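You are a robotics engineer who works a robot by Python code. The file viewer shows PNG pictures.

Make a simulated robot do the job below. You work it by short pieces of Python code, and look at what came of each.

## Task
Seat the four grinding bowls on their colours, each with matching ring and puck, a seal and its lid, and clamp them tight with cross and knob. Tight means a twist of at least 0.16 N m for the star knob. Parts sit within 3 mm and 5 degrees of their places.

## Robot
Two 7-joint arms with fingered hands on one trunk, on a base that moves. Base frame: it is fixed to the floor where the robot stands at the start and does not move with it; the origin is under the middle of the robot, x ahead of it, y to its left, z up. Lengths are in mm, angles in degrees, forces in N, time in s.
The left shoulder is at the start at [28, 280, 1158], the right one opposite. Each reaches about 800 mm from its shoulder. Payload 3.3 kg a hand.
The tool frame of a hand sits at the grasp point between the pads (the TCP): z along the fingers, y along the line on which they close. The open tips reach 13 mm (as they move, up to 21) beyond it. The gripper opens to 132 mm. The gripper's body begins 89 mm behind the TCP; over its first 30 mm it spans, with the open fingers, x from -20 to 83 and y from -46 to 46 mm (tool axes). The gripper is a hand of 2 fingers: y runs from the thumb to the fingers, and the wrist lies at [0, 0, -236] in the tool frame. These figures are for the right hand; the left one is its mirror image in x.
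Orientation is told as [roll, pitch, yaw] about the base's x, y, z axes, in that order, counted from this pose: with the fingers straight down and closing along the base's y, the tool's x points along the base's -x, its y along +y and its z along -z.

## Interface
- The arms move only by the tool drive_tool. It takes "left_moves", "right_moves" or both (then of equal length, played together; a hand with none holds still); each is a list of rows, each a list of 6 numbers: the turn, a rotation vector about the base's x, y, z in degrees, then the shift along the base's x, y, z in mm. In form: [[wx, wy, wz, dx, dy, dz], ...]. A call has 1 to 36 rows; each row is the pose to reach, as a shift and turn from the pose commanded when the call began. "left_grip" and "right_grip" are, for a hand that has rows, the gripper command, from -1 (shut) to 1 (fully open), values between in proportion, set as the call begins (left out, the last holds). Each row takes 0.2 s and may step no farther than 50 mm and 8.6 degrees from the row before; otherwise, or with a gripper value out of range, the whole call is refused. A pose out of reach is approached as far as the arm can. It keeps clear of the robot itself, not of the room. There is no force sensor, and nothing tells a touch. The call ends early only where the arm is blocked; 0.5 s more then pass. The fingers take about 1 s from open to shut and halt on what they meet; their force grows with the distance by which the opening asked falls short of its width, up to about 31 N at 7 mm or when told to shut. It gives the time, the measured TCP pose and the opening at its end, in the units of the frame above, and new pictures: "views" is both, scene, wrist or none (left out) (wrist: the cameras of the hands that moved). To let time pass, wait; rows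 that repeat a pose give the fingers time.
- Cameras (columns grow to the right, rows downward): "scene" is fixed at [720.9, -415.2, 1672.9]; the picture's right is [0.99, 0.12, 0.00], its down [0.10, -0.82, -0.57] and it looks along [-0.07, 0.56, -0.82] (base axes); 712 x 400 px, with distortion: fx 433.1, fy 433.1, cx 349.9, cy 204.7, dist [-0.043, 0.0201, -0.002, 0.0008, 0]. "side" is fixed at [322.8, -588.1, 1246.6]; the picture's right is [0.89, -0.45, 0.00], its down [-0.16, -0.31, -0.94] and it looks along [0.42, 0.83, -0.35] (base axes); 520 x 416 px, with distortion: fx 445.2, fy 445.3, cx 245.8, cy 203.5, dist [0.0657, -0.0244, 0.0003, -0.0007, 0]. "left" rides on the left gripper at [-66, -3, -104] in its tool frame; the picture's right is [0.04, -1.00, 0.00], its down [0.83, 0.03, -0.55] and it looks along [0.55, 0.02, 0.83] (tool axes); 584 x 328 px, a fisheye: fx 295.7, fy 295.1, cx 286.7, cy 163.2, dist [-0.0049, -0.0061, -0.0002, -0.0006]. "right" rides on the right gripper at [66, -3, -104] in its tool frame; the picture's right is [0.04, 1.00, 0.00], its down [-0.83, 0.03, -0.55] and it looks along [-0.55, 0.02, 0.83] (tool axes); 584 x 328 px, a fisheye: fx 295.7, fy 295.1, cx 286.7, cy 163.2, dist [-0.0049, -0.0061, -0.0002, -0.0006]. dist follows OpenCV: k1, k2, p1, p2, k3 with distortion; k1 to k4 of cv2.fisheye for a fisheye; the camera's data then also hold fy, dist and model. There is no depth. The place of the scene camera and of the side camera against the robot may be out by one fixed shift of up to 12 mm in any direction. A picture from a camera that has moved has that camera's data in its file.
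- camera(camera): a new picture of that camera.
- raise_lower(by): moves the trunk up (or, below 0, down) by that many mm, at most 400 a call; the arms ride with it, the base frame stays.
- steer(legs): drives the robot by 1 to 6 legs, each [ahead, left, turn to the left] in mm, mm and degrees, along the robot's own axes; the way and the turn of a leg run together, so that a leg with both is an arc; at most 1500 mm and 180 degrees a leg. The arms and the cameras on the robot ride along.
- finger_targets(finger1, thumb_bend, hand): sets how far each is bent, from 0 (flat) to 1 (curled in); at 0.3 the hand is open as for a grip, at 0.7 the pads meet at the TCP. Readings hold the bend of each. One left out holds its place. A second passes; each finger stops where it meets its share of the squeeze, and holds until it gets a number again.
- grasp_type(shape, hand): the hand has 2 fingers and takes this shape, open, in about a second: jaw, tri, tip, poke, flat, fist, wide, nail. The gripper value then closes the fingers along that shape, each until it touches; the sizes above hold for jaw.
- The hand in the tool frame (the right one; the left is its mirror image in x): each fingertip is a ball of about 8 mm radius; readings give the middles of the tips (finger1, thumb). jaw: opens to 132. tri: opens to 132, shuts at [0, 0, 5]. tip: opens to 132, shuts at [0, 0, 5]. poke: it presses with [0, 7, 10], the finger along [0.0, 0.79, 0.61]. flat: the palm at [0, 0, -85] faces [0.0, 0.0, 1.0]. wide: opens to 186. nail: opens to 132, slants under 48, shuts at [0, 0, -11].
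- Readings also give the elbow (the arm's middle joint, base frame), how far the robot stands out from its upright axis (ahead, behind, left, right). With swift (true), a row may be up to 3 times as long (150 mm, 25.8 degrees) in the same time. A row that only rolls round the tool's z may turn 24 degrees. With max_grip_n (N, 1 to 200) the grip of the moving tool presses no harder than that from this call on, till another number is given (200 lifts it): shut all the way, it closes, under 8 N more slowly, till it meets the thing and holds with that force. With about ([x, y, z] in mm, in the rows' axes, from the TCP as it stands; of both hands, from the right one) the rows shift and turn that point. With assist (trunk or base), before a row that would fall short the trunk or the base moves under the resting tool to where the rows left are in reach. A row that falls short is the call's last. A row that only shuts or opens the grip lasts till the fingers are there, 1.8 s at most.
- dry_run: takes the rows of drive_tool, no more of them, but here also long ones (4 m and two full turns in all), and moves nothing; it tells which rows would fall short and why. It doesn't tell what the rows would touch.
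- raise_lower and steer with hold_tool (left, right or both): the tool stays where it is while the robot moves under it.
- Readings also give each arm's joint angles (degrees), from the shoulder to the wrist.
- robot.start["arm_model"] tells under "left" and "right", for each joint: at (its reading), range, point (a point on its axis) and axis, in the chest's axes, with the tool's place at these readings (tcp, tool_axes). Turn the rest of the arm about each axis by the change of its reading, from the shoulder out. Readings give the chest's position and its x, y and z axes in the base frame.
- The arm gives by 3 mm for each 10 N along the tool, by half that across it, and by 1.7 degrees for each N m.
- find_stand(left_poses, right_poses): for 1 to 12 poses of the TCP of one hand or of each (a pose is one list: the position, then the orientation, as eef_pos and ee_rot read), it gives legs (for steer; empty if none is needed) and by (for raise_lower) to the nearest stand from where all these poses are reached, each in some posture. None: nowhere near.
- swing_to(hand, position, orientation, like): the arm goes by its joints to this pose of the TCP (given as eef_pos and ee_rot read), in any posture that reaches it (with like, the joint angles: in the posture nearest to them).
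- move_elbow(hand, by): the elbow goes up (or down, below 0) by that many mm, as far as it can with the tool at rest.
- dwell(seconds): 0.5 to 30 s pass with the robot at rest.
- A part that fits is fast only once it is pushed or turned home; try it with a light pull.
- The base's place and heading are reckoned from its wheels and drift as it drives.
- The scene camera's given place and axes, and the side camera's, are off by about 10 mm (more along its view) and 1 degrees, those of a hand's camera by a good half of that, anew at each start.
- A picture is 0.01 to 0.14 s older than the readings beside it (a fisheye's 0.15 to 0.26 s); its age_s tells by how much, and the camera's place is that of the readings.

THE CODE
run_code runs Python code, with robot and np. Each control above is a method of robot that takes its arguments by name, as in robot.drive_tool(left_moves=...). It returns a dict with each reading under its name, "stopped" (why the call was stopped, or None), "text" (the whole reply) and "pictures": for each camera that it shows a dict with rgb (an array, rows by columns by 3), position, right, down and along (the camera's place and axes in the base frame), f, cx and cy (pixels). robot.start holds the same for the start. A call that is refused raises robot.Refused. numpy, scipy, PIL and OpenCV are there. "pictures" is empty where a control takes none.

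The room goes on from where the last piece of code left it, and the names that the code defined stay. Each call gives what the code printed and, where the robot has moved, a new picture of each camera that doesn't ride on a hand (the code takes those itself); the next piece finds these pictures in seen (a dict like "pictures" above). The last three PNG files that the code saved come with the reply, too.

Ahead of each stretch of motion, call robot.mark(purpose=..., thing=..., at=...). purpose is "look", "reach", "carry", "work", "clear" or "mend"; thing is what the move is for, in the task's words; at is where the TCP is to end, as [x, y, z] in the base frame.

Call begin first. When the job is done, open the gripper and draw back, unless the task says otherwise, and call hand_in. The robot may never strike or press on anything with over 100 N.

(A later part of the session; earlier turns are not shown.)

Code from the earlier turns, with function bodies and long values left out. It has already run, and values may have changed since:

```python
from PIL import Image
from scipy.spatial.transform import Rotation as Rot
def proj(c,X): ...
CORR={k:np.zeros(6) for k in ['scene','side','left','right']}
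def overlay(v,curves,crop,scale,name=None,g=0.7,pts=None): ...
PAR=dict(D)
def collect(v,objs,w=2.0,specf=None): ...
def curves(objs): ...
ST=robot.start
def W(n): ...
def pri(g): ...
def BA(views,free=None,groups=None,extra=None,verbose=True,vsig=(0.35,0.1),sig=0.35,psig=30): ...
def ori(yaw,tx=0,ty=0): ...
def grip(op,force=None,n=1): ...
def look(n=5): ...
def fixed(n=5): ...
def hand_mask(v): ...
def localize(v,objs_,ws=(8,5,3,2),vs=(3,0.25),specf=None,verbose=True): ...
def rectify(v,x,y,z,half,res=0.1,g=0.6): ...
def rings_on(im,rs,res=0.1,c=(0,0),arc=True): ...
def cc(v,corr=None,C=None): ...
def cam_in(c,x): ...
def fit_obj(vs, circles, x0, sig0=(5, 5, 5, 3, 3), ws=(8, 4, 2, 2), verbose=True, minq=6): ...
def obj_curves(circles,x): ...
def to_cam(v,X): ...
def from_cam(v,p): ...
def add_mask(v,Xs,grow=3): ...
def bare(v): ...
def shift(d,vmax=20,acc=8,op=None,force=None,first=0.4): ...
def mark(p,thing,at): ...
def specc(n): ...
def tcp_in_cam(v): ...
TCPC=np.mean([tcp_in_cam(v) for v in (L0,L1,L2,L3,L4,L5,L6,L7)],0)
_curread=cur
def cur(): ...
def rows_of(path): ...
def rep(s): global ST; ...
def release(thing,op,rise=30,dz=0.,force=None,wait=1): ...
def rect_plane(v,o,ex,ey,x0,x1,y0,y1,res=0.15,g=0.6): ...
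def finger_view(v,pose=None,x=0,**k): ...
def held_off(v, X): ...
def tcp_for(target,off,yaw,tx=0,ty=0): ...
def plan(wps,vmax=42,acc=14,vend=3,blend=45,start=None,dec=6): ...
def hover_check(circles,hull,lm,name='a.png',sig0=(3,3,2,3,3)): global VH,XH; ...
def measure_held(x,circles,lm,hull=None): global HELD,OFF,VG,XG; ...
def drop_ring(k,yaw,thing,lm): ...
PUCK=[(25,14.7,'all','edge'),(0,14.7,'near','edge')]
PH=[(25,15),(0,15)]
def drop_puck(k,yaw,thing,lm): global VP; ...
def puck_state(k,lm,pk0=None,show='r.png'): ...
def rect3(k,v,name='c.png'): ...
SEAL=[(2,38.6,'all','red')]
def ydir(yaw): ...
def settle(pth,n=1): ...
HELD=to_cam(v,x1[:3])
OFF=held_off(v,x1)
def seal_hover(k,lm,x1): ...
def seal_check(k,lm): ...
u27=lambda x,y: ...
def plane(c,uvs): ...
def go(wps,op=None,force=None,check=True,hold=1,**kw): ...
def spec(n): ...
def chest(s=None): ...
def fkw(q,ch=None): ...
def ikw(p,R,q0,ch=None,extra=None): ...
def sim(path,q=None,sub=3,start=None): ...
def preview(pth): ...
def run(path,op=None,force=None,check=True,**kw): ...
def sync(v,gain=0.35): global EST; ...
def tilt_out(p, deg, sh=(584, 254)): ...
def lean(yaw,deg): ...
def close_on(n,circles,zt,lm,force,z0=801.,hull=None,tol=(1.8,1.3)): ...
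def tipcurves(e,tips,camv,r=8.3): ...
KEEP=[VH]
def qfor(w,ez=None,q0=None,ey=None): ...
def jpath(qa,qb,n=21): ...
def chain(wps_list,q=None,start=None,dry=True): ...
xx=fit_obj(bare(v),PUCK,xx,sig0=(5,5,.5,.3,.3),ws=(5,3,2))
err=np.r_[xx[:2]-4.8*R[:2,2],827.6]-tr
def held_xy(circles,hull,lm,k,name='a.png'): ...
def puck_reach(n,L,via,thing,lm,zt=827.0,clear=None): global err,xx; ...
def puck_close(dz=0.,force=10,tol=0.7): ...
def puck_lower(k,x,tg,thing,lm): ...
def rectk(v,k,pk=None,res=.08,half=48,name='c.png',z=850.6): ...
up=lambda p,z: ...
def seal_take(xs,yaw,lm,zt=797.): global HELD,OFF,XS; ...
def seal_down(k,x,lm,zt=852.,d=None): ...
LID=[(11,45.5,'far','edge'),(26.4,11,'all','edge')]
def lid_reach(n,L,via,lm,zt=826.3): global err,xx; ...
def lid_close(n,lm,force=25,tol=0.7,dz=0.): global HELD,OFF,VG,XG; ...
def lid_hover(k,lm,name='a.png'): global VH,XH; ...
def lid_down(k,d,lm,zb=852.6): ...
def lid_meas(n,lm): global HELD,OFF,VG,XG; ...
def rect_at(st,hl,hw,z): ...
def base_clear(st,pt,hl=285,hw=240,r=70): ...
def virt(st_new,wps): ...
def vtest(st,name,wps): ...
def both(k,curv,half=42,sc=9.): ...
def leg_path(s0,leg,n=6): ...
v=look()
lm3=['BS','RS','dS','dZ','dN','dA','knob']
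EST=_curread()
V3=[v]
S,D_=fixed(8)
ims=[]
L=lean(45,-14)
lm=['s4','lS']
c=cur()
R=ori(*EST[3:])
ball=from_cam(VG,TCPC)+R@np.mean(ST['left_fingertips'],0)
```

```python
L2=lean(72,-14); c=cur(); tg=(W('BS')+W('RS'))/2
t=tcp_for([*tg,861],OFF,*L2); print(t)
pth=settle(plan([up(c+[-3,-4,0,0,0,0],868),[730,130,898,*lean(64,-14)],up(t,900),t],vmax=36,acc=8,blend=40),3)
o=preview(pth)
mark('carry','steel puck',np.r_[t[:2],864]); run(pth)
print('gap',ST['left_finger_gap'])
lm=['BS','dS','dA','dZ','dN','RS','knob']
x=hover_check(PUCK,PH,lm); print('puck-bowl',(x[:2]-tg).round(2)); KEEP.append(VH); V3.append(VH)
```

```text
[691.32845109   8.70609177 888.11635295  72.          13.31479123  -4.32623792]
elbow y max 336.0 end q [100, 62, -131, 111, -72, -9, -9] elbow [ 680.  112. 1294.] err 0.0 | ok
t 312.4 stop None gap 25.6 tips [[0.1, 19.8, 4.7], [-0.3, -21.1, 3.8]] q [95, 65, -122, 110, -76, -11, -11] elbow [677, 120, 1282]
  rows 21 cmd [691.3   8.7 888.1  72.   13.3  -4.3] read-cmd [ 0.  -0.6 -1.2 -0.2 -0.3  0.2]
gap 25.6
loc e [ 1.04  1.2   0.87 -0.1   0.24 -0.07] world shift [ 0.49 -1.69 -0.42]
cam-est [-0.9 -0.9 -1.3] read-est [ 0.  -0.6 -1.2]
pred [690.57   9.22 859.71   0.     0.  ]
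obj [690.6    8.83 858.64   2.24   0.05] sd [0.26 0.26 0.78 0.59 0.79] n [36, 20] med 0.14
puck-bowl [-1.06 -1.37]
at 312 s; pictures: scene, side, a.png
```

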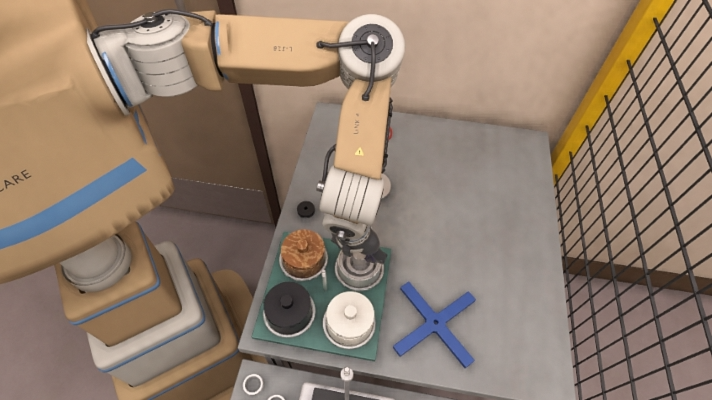

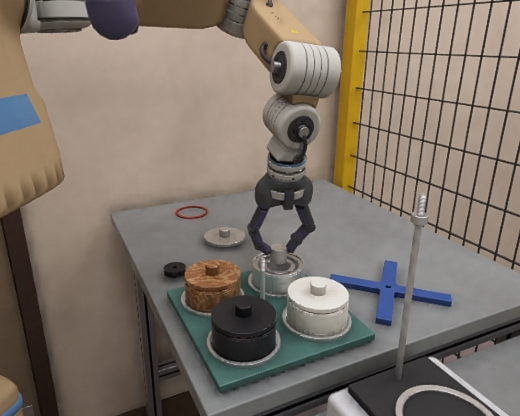

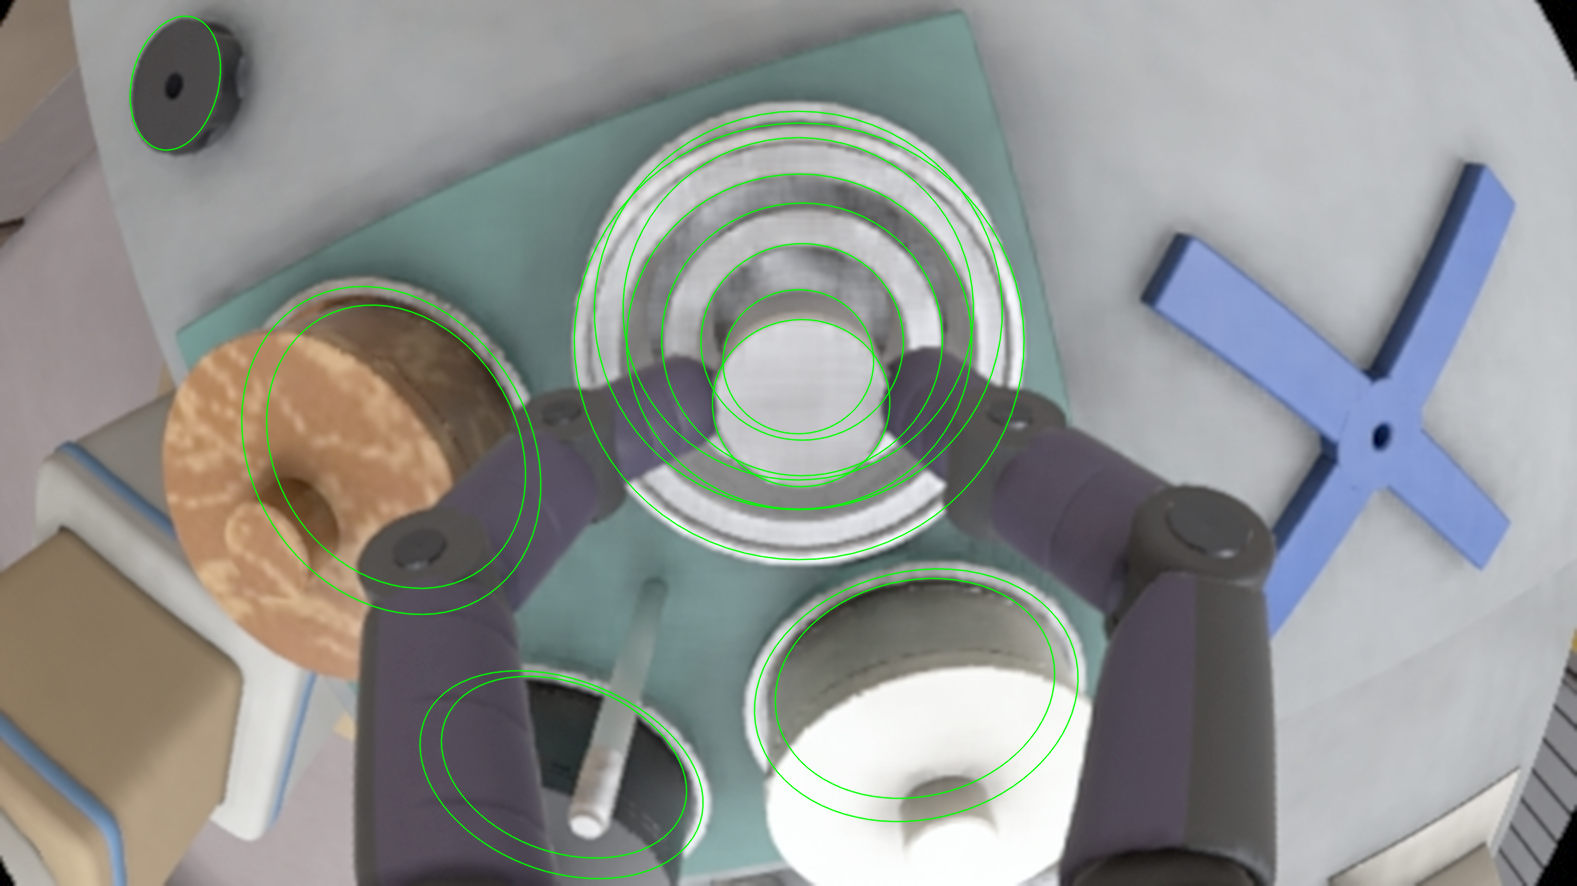

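```python
c=cur(); d=np.r_[0.9,1.2,864.0-c[2]]
go([c+np.r_[d[:2],0.4*d[2],0,0,0],c+np.r_[d,0,0,0]],vmax=14,acc=6,blend=6,hold=2,force=6)
v,x,xb=held_xy(PUCK[:1],PH,lm,'S'); A=Rot.from_rotvec(np.radians([x[3],x[4],0])).as_matrix(); top=x[:3]+A@[0,0,25]; print('top-tg',(top[:2]-tg).round(1),'pred',from_cam(v,HELD).round(1))
```

```text
t 313.7 stop None gap 25.2 tips [[0.2, 20.8, 5.8], [0.1, -20.4, 3.8]] q [91, 64, -122, 108, -72, -13, -12] elbow [677, 115, 1272]
  rows 6 cmd [691.9   9.6 864.   72.   13.3  -4.3] read-cmd [-0.  -1.   1.1 -0.1 -0.3 -0.3]
obj [691.56  10.41 836.82  -1.19   0.91] sd [1.   0.97 0.85 2.11 2.54] n [32] med 0.27
obj [690.16  10.11 815.59  -0.05  -0.  ] sd [0.36 0.24 0.4  0.29 0.3 ] n [11, 27] med 0.42
TCP cam [691.9   9.6 863.6] read [691.9   8.6 865.1] held-bowl [ 1.4  0.3 21.2 -1.1  0.9]
top-tg [0.3 0.7] pred [692.2  11.  836.5]
at 314 s; pictures: scene, side, a.png
```

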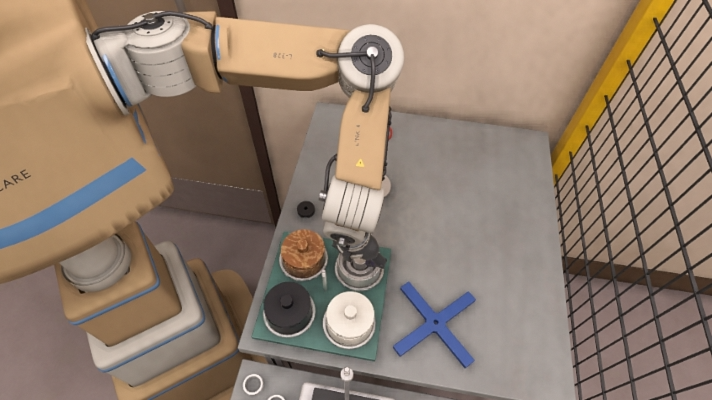

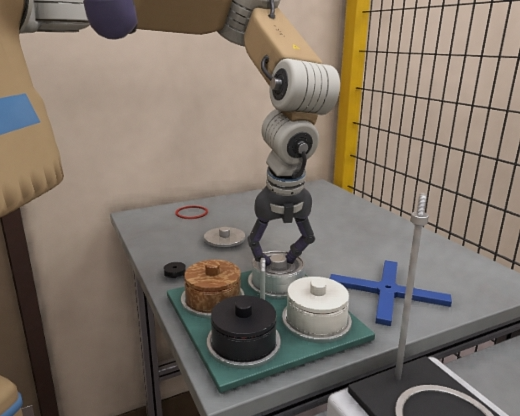

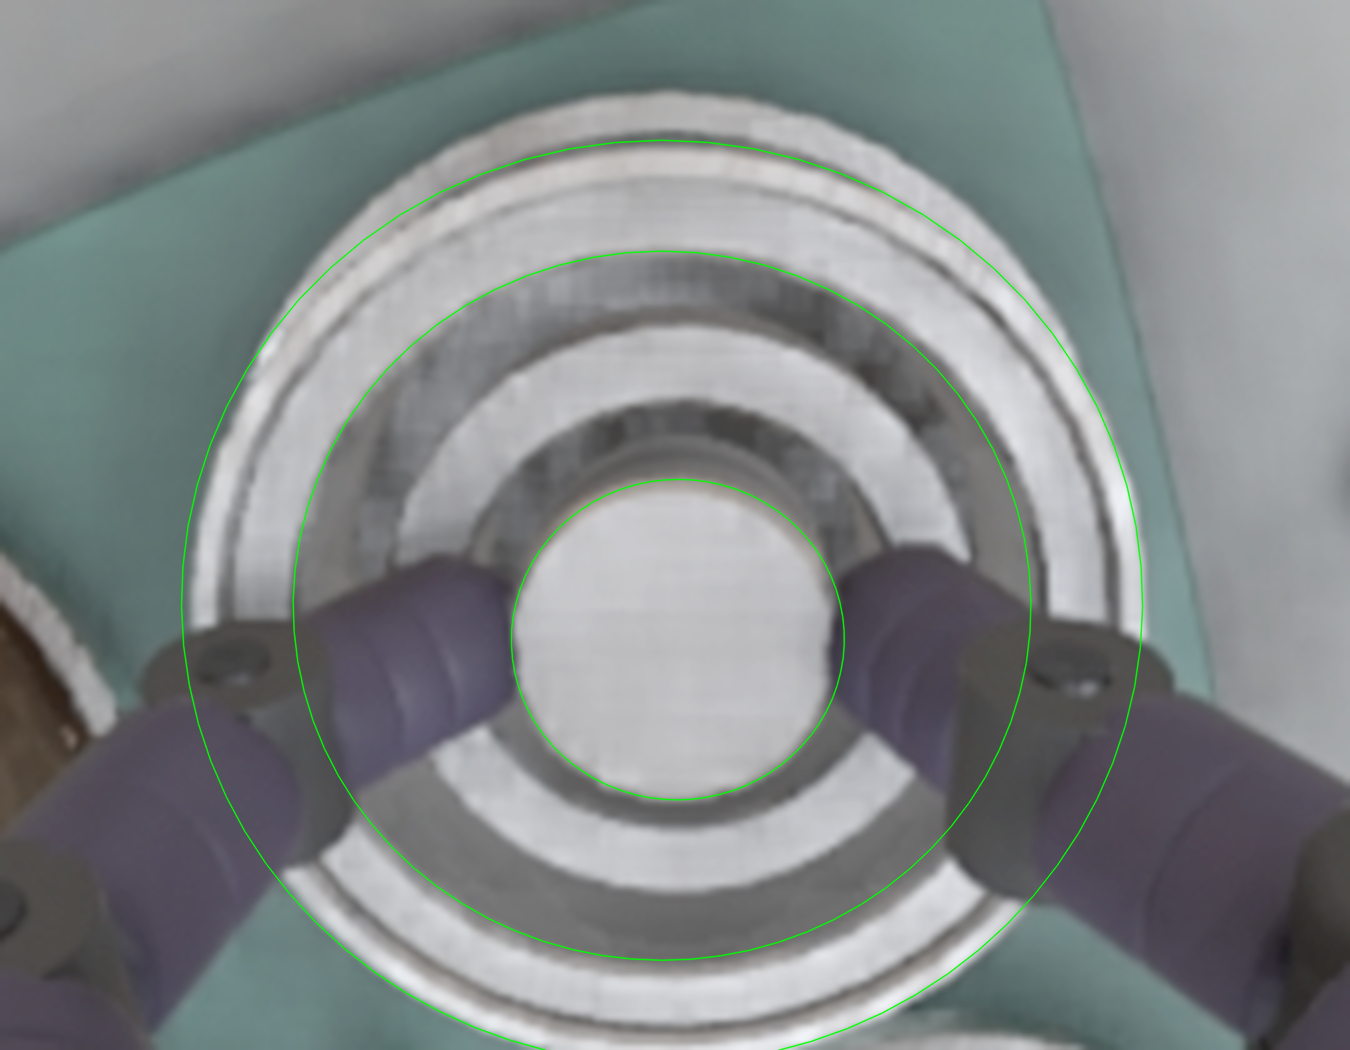

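```python
release('steel puck',34,rise=0)
if ST['left_finger_gap']<29: s=robot.dwell(seconds=0.5); rep(s)
v,xp,xr,xb=puck_state('S',lm); KEEP.append(v); V3.append(v); rectk(v,'S',xp)
```

```text
t 315.0 stop None gap 34.3 tips [[-0.1, 22.8, 4.5], [0.0, -24.2, 3.5]] q [91, 64, -122, 108, -72, -13, -12] elbow [678, 115, 1270]
  rows 1 cmd [691.9   9.6 864.   72.   13.3  -4.3] read-cmd [ 0.  -1.2  0.7 -0.1 -0.3 -0.3]
cam-est [ 0.5  0.4 -0.3] read-est [ 0.  -1.2  0.7]
obj [691.64  10.58 825.03  -0.02  -0.  ] sd [0.34 0.19 0.19 0.2  0.2 ] n [13, 28] med 0.41
obj [692.61  10.22 824.95   0.02  -0.  ] sd [0.2  0.18 0.2  0.2  0.2 ] n [54] med 0.36
obj [690.06  10.34 815.67  -0.06   0.01] sd [0.36 0.24 0.4  0.29 0.3 ] n [13, 32] med 0.44
PUCK-BOWL [ 2.6 -0.1] RING-BOWL [1.6 0.2]
at 315 s; pictures: scene, side, r.png, c.png
```

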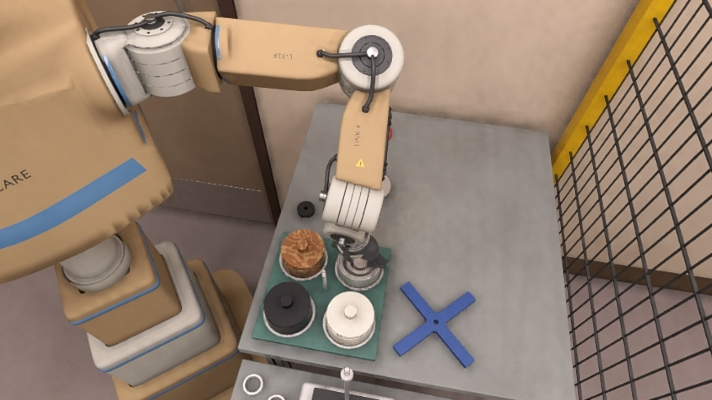

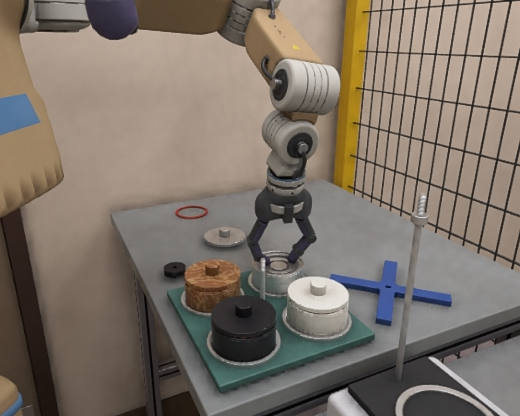

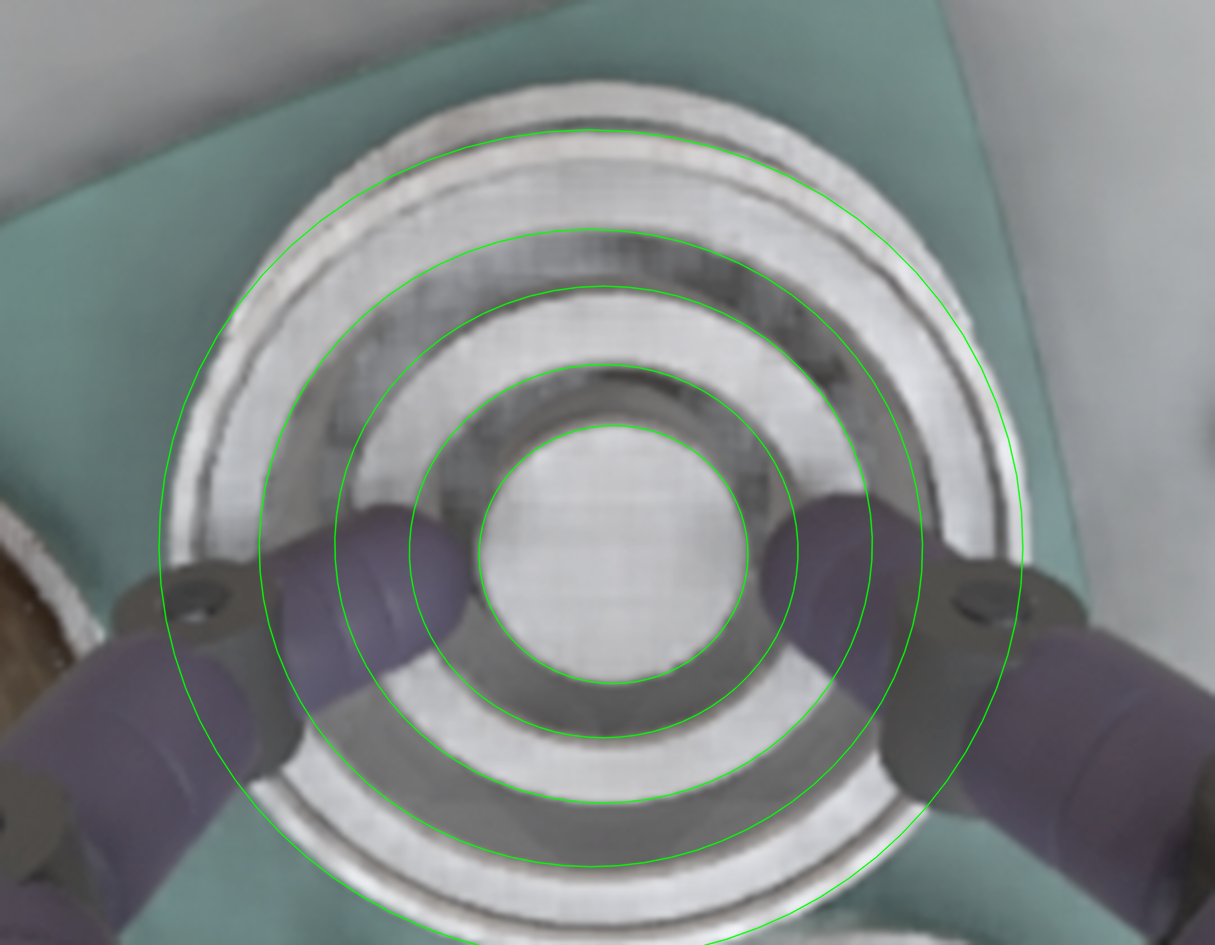

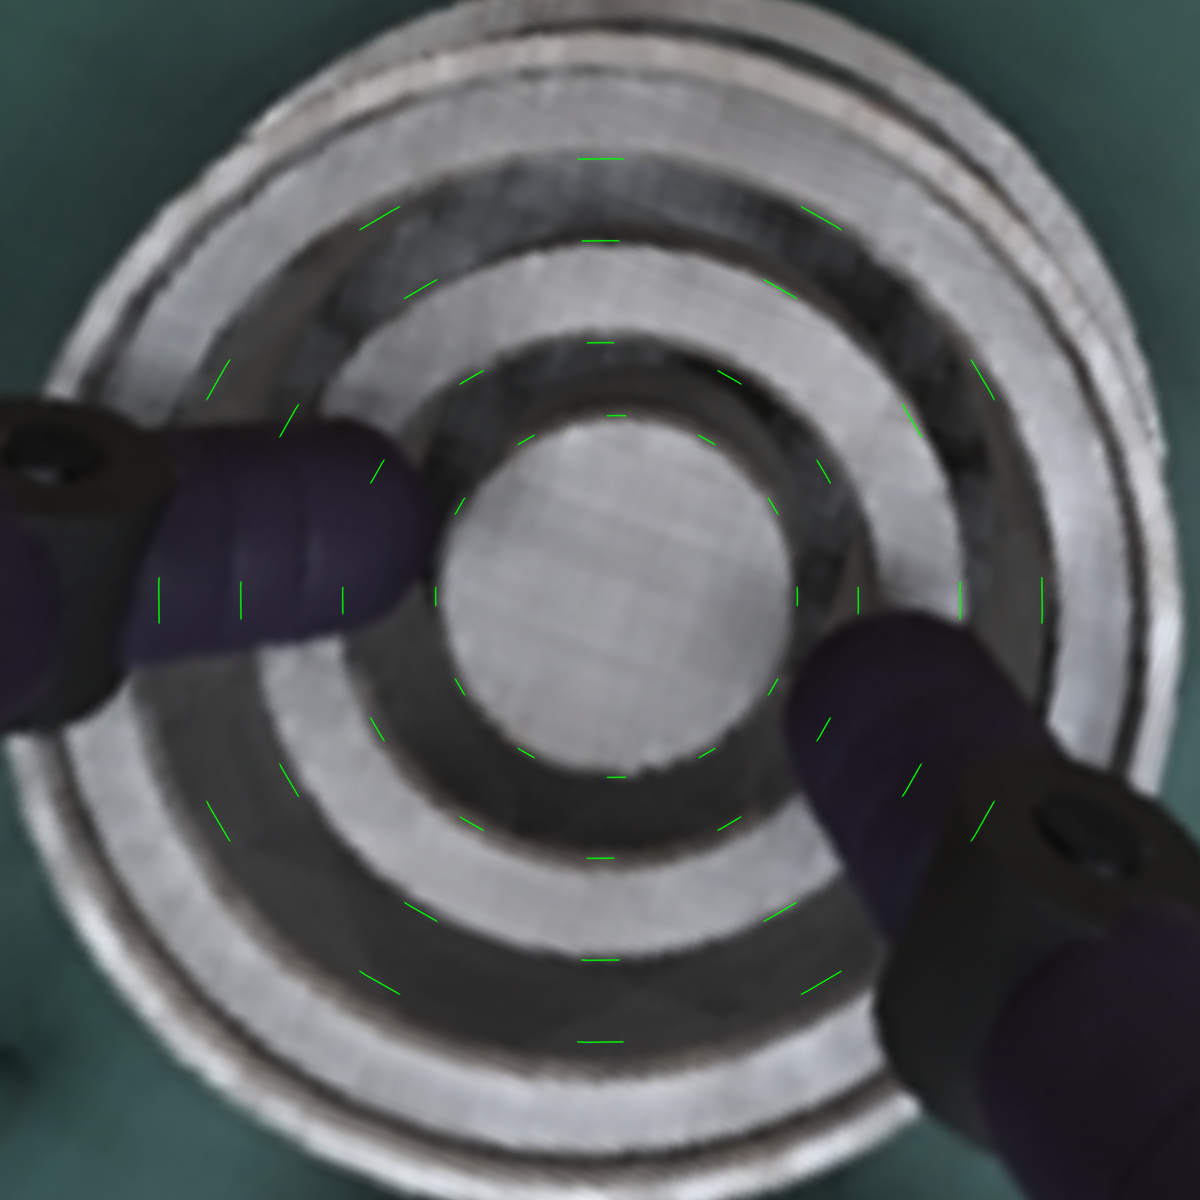

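```python
PAR['RSx'],PAR['RSy']=691.8,10.3; PAR['BSx'],PAR['BSy']=691.0,9.8
c=cur(); y1=82; t=np.r_[W('s4')+38.5*ydir(y1),797,y1,0,0]
mark('clear','steel puck',[690,50,905])
go([up(c,898),[690,45,908,75,7,-2]],hold=0,blend=15,vmax=30,dec=12)
mark('reach','seal',t)
s=robot.grasp_type(shape='nail',hand='left'); rep(s)
v=look(); localize(v,['BS','dS','dA','dZ','dN','RS','knob'],ws=(5,3,2,2)); KEEP.append(v); V3.append(v)
xz=fit_obj(v,LID,[*W('LZ'),853.2,0,0],sig0=(4,4,.3,.3,.3),ws=(5,3,2)); xa=fit_obj(v,LID,[*W('LA'),853.2,0,0],sig0=(4,4,.3,.3,.3),ws=(5,3,2))
overlay(v,obj_curves(LID,xz)+obj_curves(LID,xa)+curves(['dZ','dA','dS','BS']),(0,0,584,328),2.7,'b.png')
pth=settle(plan([[665,280,875,80,0,0],up(t,845),up(t,807)],blend=35),1); preview(pth)
run(pth,op=16,force=20)
lm=['lS','knob']
v=look(); localize(v,lm+['s4'],ws=(8,5,3,2)); tr=sync(v); xs=fit_obj(v,SEAL,[*W('s4'),801],sig0=(5,5,.5,.3,.3)); e=xs[:2]+38.5*ydir(y1)-tr[:2]; print(e.round(1))
overlay(v,curves(lm)+obj_curves(SEAL,xs),(0,0,584,328),2.2,'a.png');
```

```text
t 316.5 stop None gap 34.3 tips [[0.5, 26.2, 6.0], [0.1, -25.9, 4.4]] q [99, 82, -119, 117, -78, -10, -18] elbow [654, 202, 1280]
  rows 5 cmd [690.  45. 908.  75.   7.  -2.] read-cmd [-1.2 -0.8 -1.9 -0.1 -0.3 -0. ]
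t 317.4 stop None gap 131.7 tips [[0.4, 72.5, 5.2], [-0.5, -73.8, 5.3]] q [99, 81, -119, 117, -78, -11, -18] elbow [654, 202, 1280]
loc e [ 2.04 -1.23  0.62 -0.07  0.32  0.01] world shift [ 2.19  0.19 -1.11]
obj [ 687.73 -111.67  853.21   -0.07   -0.01] sd [0.36 0.73 0.29 0.29 0.28] n [31, 12] med 0.25
obj [567.18  14.47 853.22  -0.01   0.  ] sd [1.9  1.15 0.3  0.3  0.3 ] n [4] med 0.23
elbow y max 360.0 end q [107, 124, -142, 53, -52, 15, -108] elbow [ 502.  344. 1223.] err 0.0 | ok
t 320.8 stop None gap 15.4 tips [[-0.3, 16.3, -11.0], [-0.2, -16.8, -11.2]] q [108, 124, -143, 52, -53, 15, -108] elbow [502, 343, 1224]
  rows 16 cmd [649.2 437.9 807.   82.    0.    0. ] read-cmd [ 0.3  2.1 -1.5  0.   0.  -0. ]
loc e [ 2.16 -0.39  0.85  0.01 -0.05 -0.01] world shift [ 2.11 -0.52 -0.92]
cam-est [ 2.   0.8 -1.2] read-est [ 0.3  2.1 -1.5]
obj [687.26 432.54 800.96   0.02   0.03] sd [0.13 0.16 0.3  0.29 0.27] n [44] med 0.08
[-2.  -0.8]
at 321 s; pictures: scene, side, b.png, a.png
```

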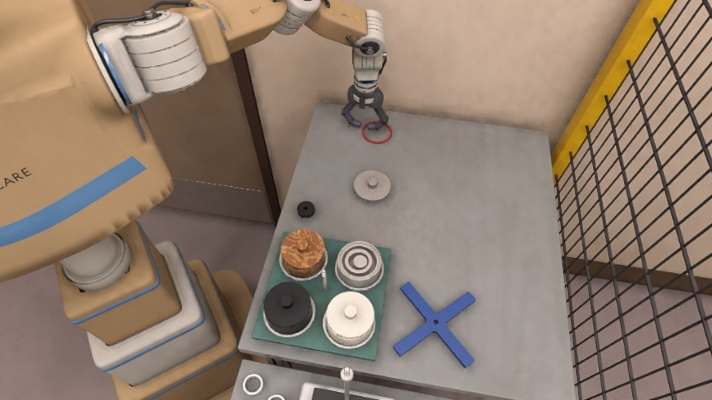

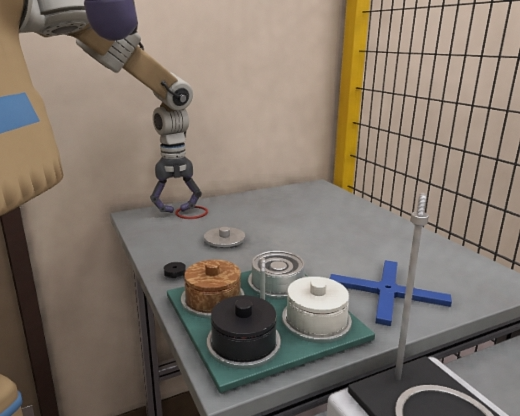

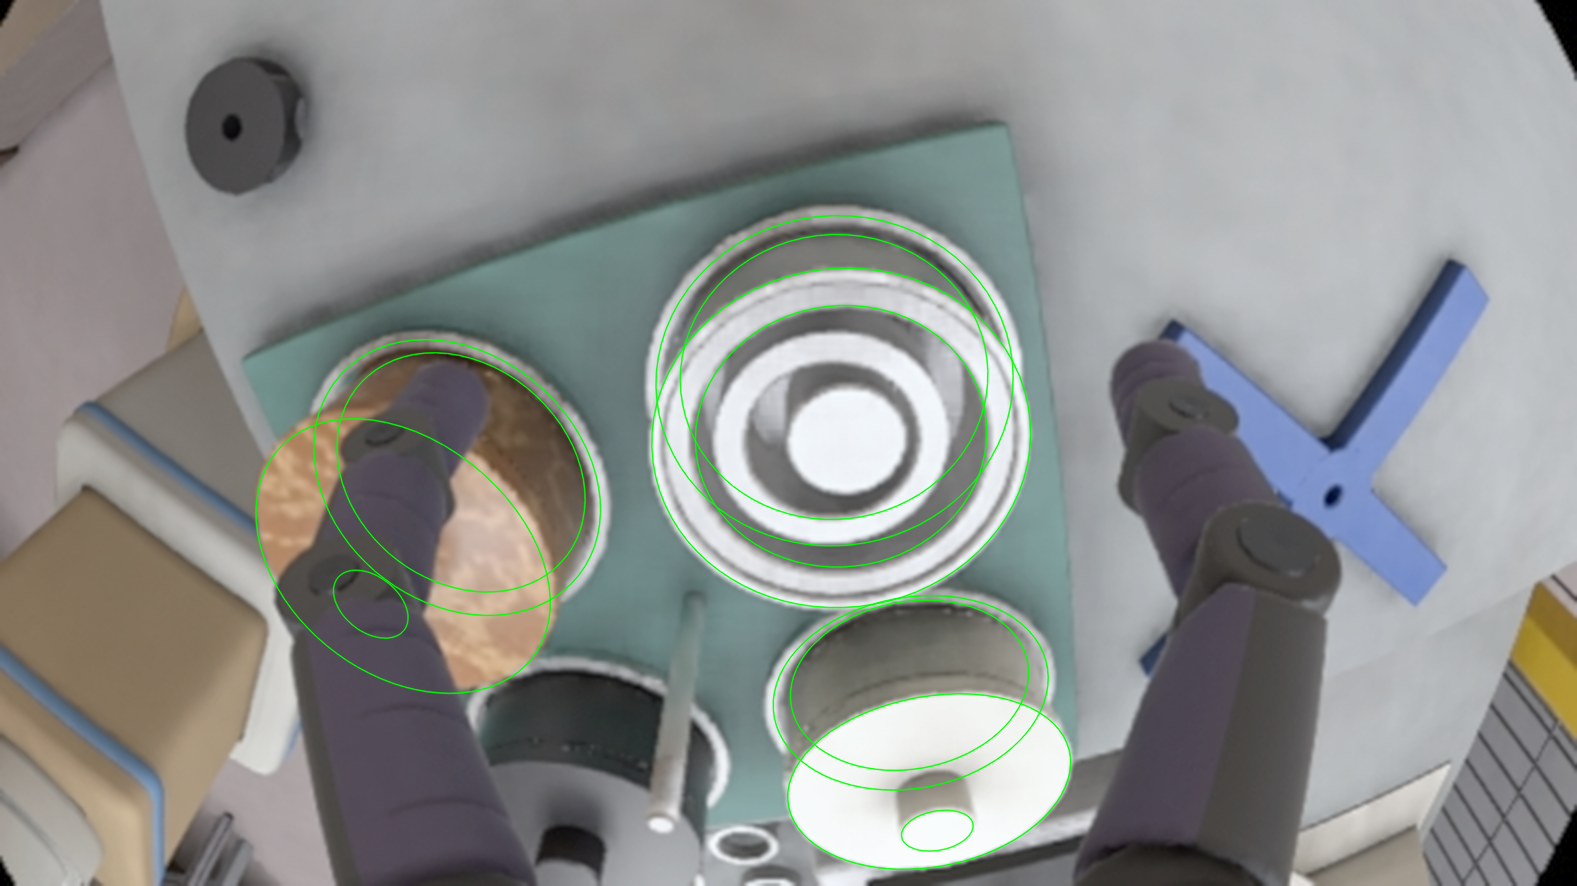

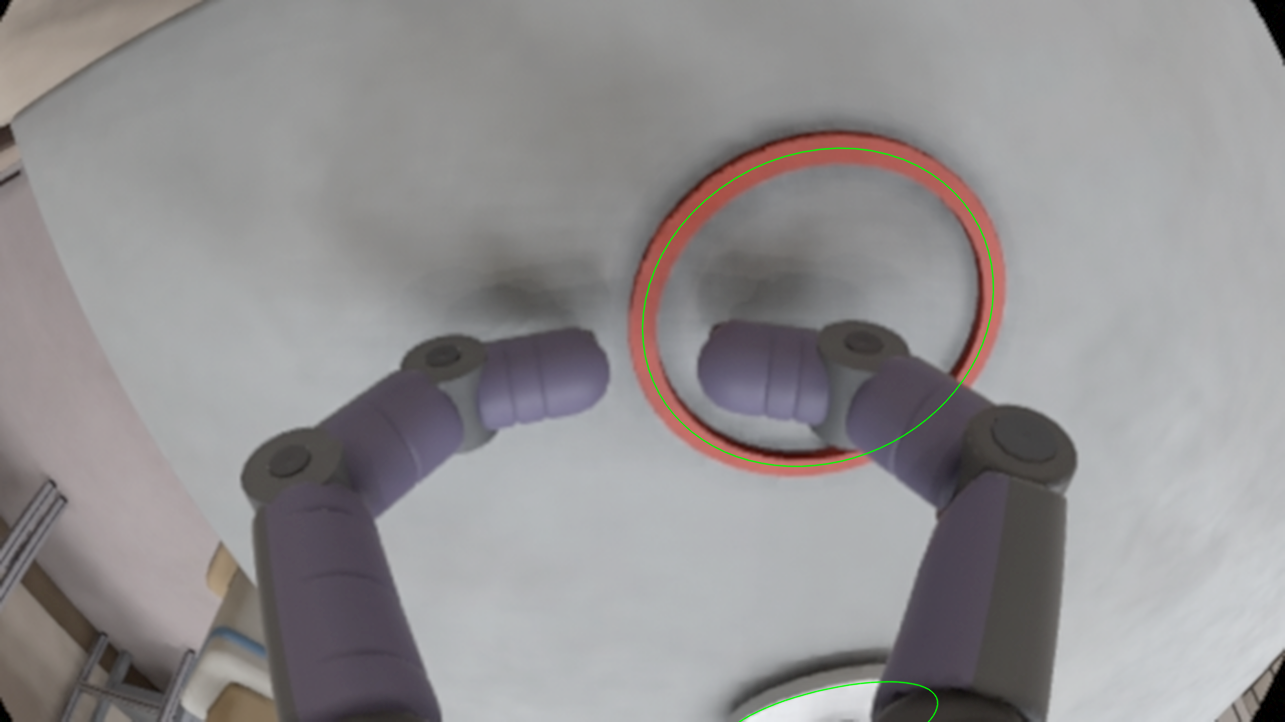

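```python
V3.append(v); EST[:2]=tr[:2]
seal_take(xs,y1,lm,zt=797.8)
```

```text
t 321.9 stop None gap 15.5 tips [[-0.3, 16.3, -11.0], [-0.2, -16.8, -11.2]] q [111, 125, -141, 50, -56, 12, -112] elbow [498, 337, 1210]
  rows 3 cmd [649.7 438.1 797.8  82.    0.    0. ] read-cmd [-2.3  0.6 -0.   0.   0.1 -0. ]
t 323.1 stop None gap 1.4 tips [[-0.1, 8.1, -10.1], [0.1, -8.3, -10.9]] q [111, 125, -141, 50, -56, 12, -112] elbow [498, 337, 1210]
t 324.3 stop None gap 0.0 tips [[-0.1, 8.1, -10.1], [0.1, -8.3, -10.9]] q [102, 126, -131, 58, -59, 11, -109] elbow [486, 348, 1233]
  rows 4 cmd [649.7 438.1 829.   82.    0.    0. ] read-cmd [-1.3 -0.4  2.1  0.   0.1 -0. ]
Traceback (most recent call last):
  File "code141", line 2, in <module>
    seal_take(xs,y1,lm,zt=797.8)
    ~~~~~~~~~^^^^^^^^^^^^^^^^^^^
  File "code102", line 8, in seal_take
    v=look(); localize(v,lm,ws=(8,5,3,2),vs=(4,.25)); R=ori(*EST[3:]); x0=np.r_[from_cam(v,TCPC)+R@[-1,-39,0.6],0,0]
              ~~~~~~~~^^^^^^^^^^^^^^^^^^^^^^^^^^^^^^
  File "code22", line 15, in localize
    if verbose: print('loc e',v['e'].round(2),'world shift',(camR(v).T@v['e'][:3]).round(2))
                              ~^^^^^
KeyError: 'e'
at 324 s; pictures: scene, side
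```

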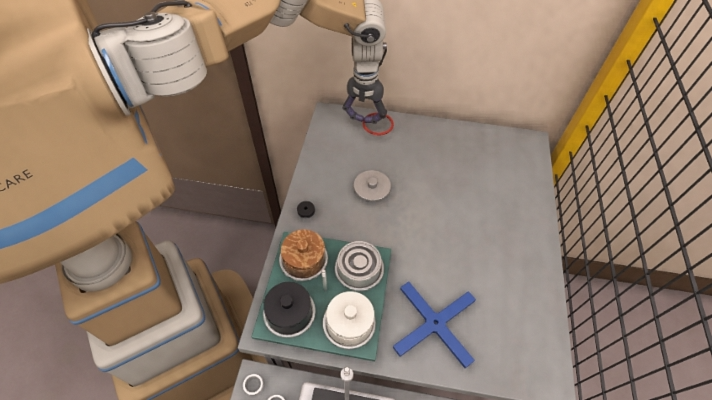

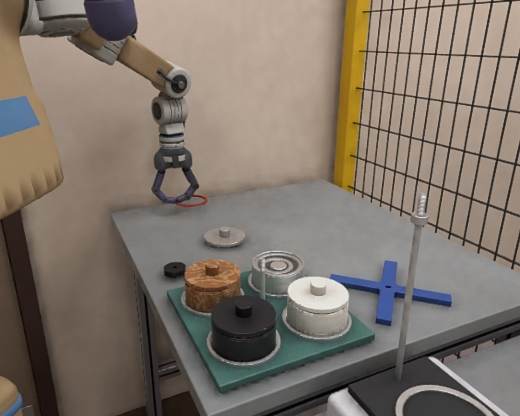

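```python
v=look(); v['e']=np.zeros(6); R=ori(*EST[3:]); x0=np.r_[from_cam(v,TCPC)+R@[0,-39,-1],0,0]
x=fit_obj(v,SEAL,x0,sig0=(5,5,8,10,10),ws=(12,6,3,2)); HELD=to_cam(v,x[:3]); OFF=held_off(v,x); XS=x; print('x0',x0.round(1),'OFF',OFF.round(1))
overlay(v,obj_curves(SEAL,x),(0,0,584,328),2.2,'g.png');
```

```text
obj [686.25 434.29 834.09  -0.87   0.5 ] sd [0.52 0.46 1.68 1.2  1.69] n [36] med 0.07
x0 [686.2 433.7 832.4   0.    0. ] OFF [ -0.6 -39.   -2.7]
at 324 s; pictures: g.png
```

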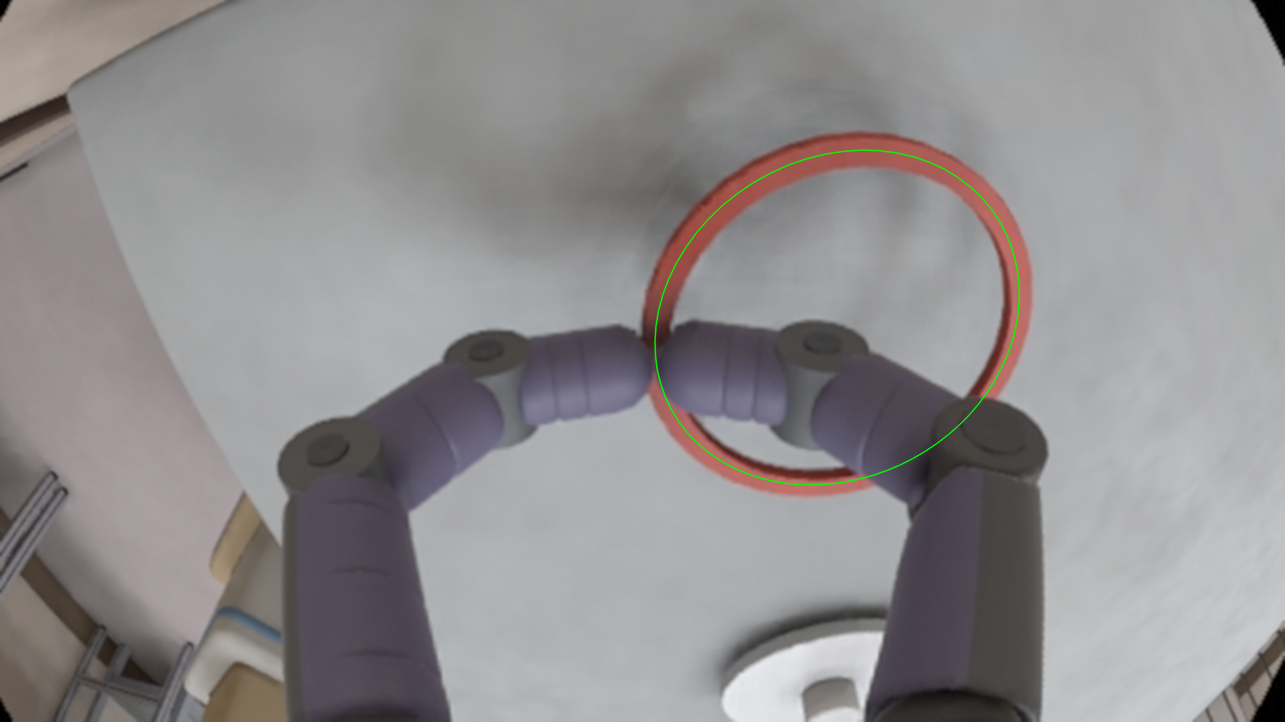

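```python
y2=32; t=tcp_for([*W('BS'),869],OFF,y2); c=cur(); print(t)
mark('carry','seal',up(t,852))
pth=settle(plan([[652,370,862,75,0,0],[665,150,884,45,0,0],up(t,884),t],vmax=28,acc=8,blend=45),3); preview(pth); run(pth)
lmS=['BS','dS','dA','dZ','dN','RS']
def seal_hover2(k,lm,x1):
    v=look(); add_mask(v,obj_curves(SEAL,np.r_[from_cam(v,HELD),x1[3:]])[:1],grow=0) if False else None
    localize(v,lm,ws=(5,3,2,2)); S,D_=fixed(6)
    x=np.r_[from_cam(v,HELD),x1[3:]]; print('pred',x.round(1),'TCP cam',from_cam(v,TCPC).round(1),'read',_curread()[:3].round(1)); x=fit_obj(v,SEAL,x,sig0=(5,5,8,10,10),ws=(12,6,3,2)); x=fit_obj([v,S,D_],SEAL,x,sig0=(5,5,8,10,10),ws=(3,2,2))
    overlay(v,curves(lm)+obj_curves(SEAL,x),(60,0,524,328),3.3,'a.png'); return v,x
v,x=seal_hover2('S',lmS,XS); print('seal-bowl',(x[:2]-W('BS')).round(2)); KEEP.append(v); V3.append(v)
```

```text
[669.86251675  42.58054333 866.26011523  32.           0.           0.        ]
elbow y max 363.0 end q [96, 86, -126, 117, -62, -13, -68] elbow [ 643.  225. 1269.] err 0.0 | ok
t 328.8 stop None gap 0.0 tips [[-0.1, 8.1, -10.1], [0.1, -8.3, -10.9]] q [92, 86, -121, 117, -62, -13, -68] elbow [641, 227, 1270]
  rows 22 cmd [669.9  42.6 866.3  32.    0.    0. ] read-cmd [-2.3 -2.3  1.7  0.1 -0.5  0.3]
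loc e [ 0.3  -2.32  1.15  0.07  0.09 -0.12] world shift [ 1.27  0.37 -2.25]
pred [689.1   8.6 868.5  -0.9   0.5] TCP cam [668.   41.4 865.6] read [667.6  40.2 867.9]
obj [688.99   8.52 867.02  -0.12   3.95] sd [0.16 0.58 1.5  1.   1.67] n [37] med 0.06
obj [689.     8.72 867.35   0.2    3.9 ] sd [0.14 0.25 0.49 0.6  0.85] n [36, 31, 25] med 0.1
seal-bowl [-2.   -1.08]
at 329 s; pictures: scene, side, a.png
```

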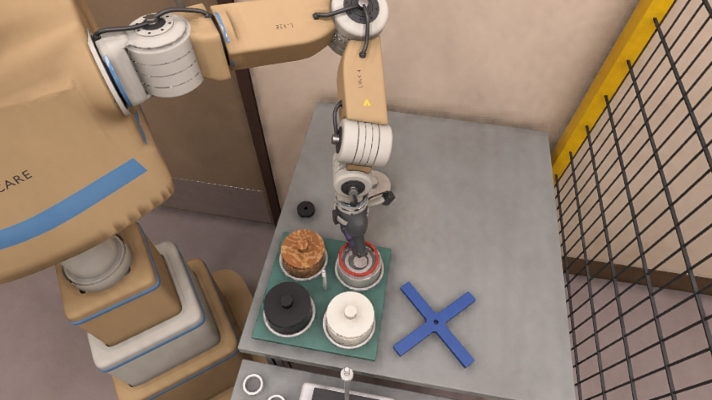

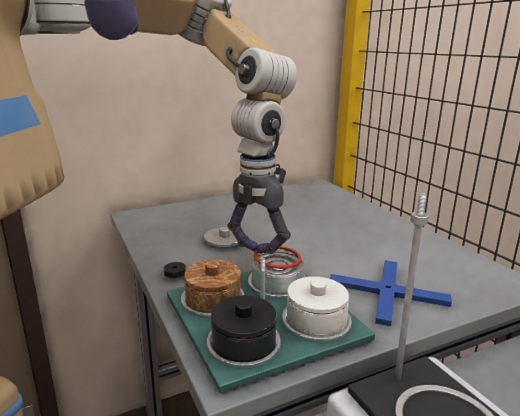

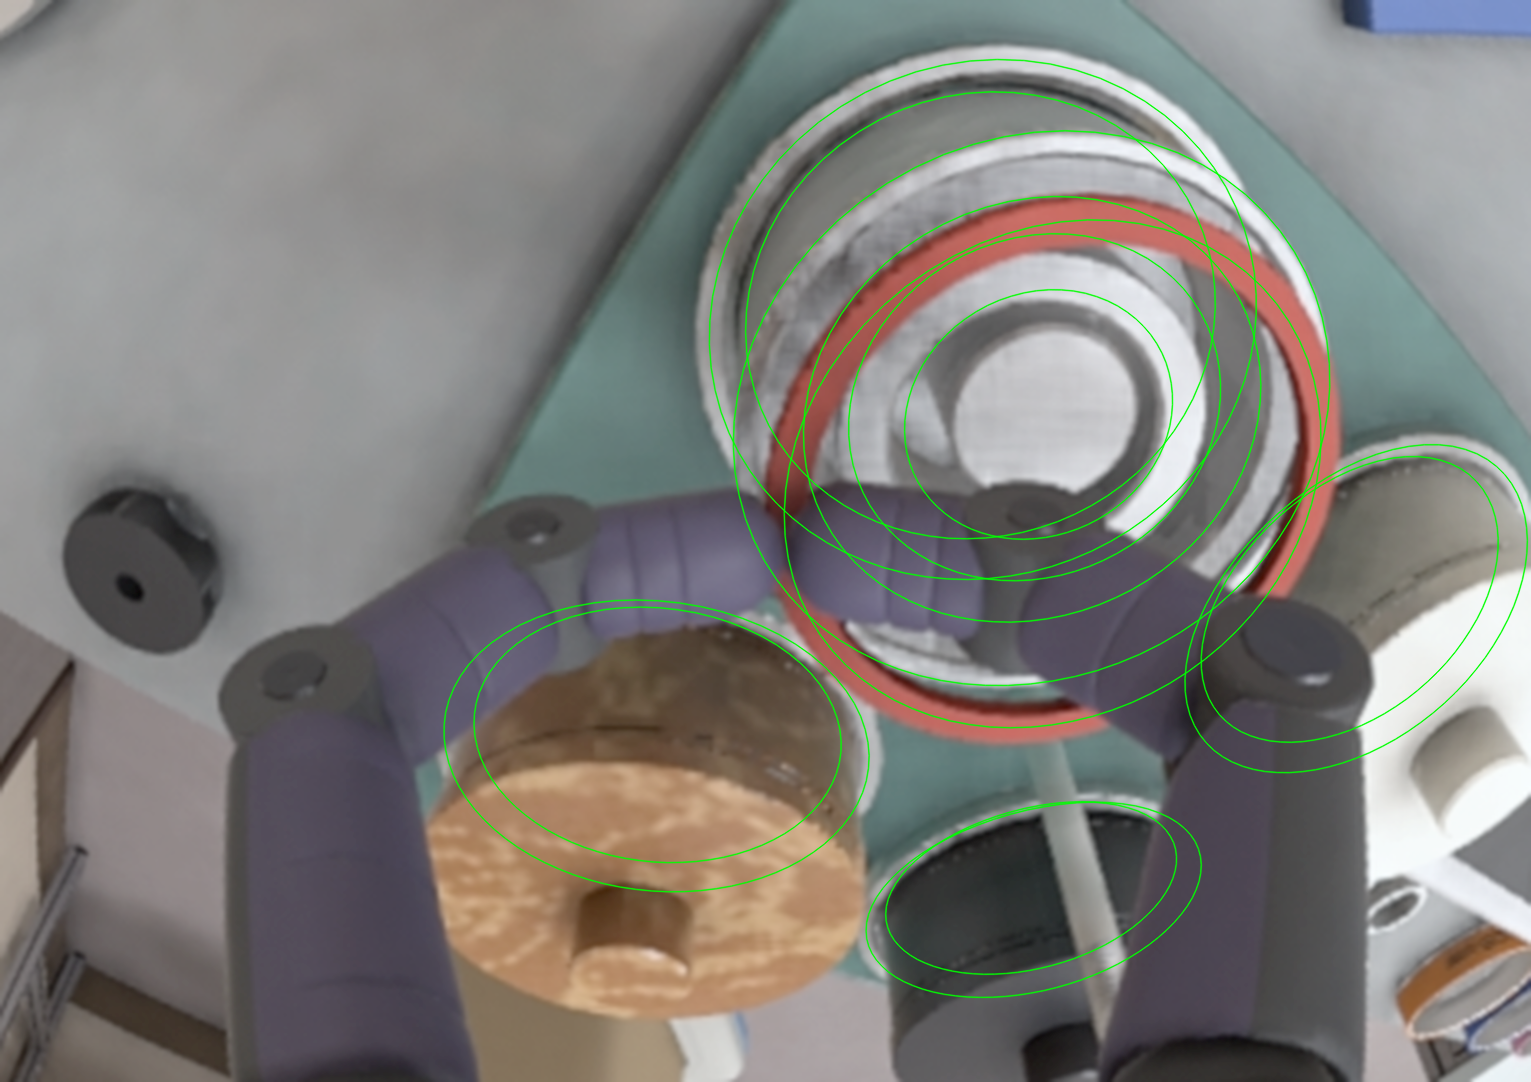

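```python
c=cur(); t=c.copy(); t[:2]+=[1.85,0.95]; t[2]=852.3
go([up(t,c[2]-4),t],vmax=7,acc=4,blend=3,hold=2,dec=3)
S,D_=fixed(8); xf=fit_obj([S,D_],SEAL,[*W('BS'),856,0,0],sig0=(5,5,4,5,5),ws=(4,3,2,2))
v,x=seal_hover2('S',lmS,xf); print('seal-bowl',(x[:2]-W('BS')).round(2))
```

```text
t 329.9 stop None gap 0.0 tips [[-0.1, 8.1, -10.1], [0.1, -8.3, -10.9]] q [89, 85, -122, 115, -59, -14, -70] elbow [643, 220, 1268]
  rows 5 cmd [671.7  43.5 852.3  32.    0.    0. ] read-cmd [-2.6 -0.7  2.1  0.  -0.1 -0.2]
obj [690.77  11.16 856.97  -0.    -2.94] sd [0.51 0.83 0.86 1.37 1.25] n [31, 25] med 0.07
loc e [ 1.16 -1.41  0.58  0.09  0.1  -0.09] world shift [ 1.33 -0.58 -1.25]
pred [691.   10.6 856.1  -0.   -2.9] TCP cam [669.9  43.4 853.3] read [669.1  42.8 854.4]
obj [690.69  10.66 857.43   1.17  -2.15] sd [0.18 0.66 1.63 0.95 1.81] n [35] med 0.1
obj [690.68  10.78 857.62   1.21  -2.21] sd [0.16 0.27 0.5  0.6  0.88] n [35, 31, 25] med 0.14
seal-bowl [-0.32  0.98]
at 330 s; pictures: scene, side, a.png
```

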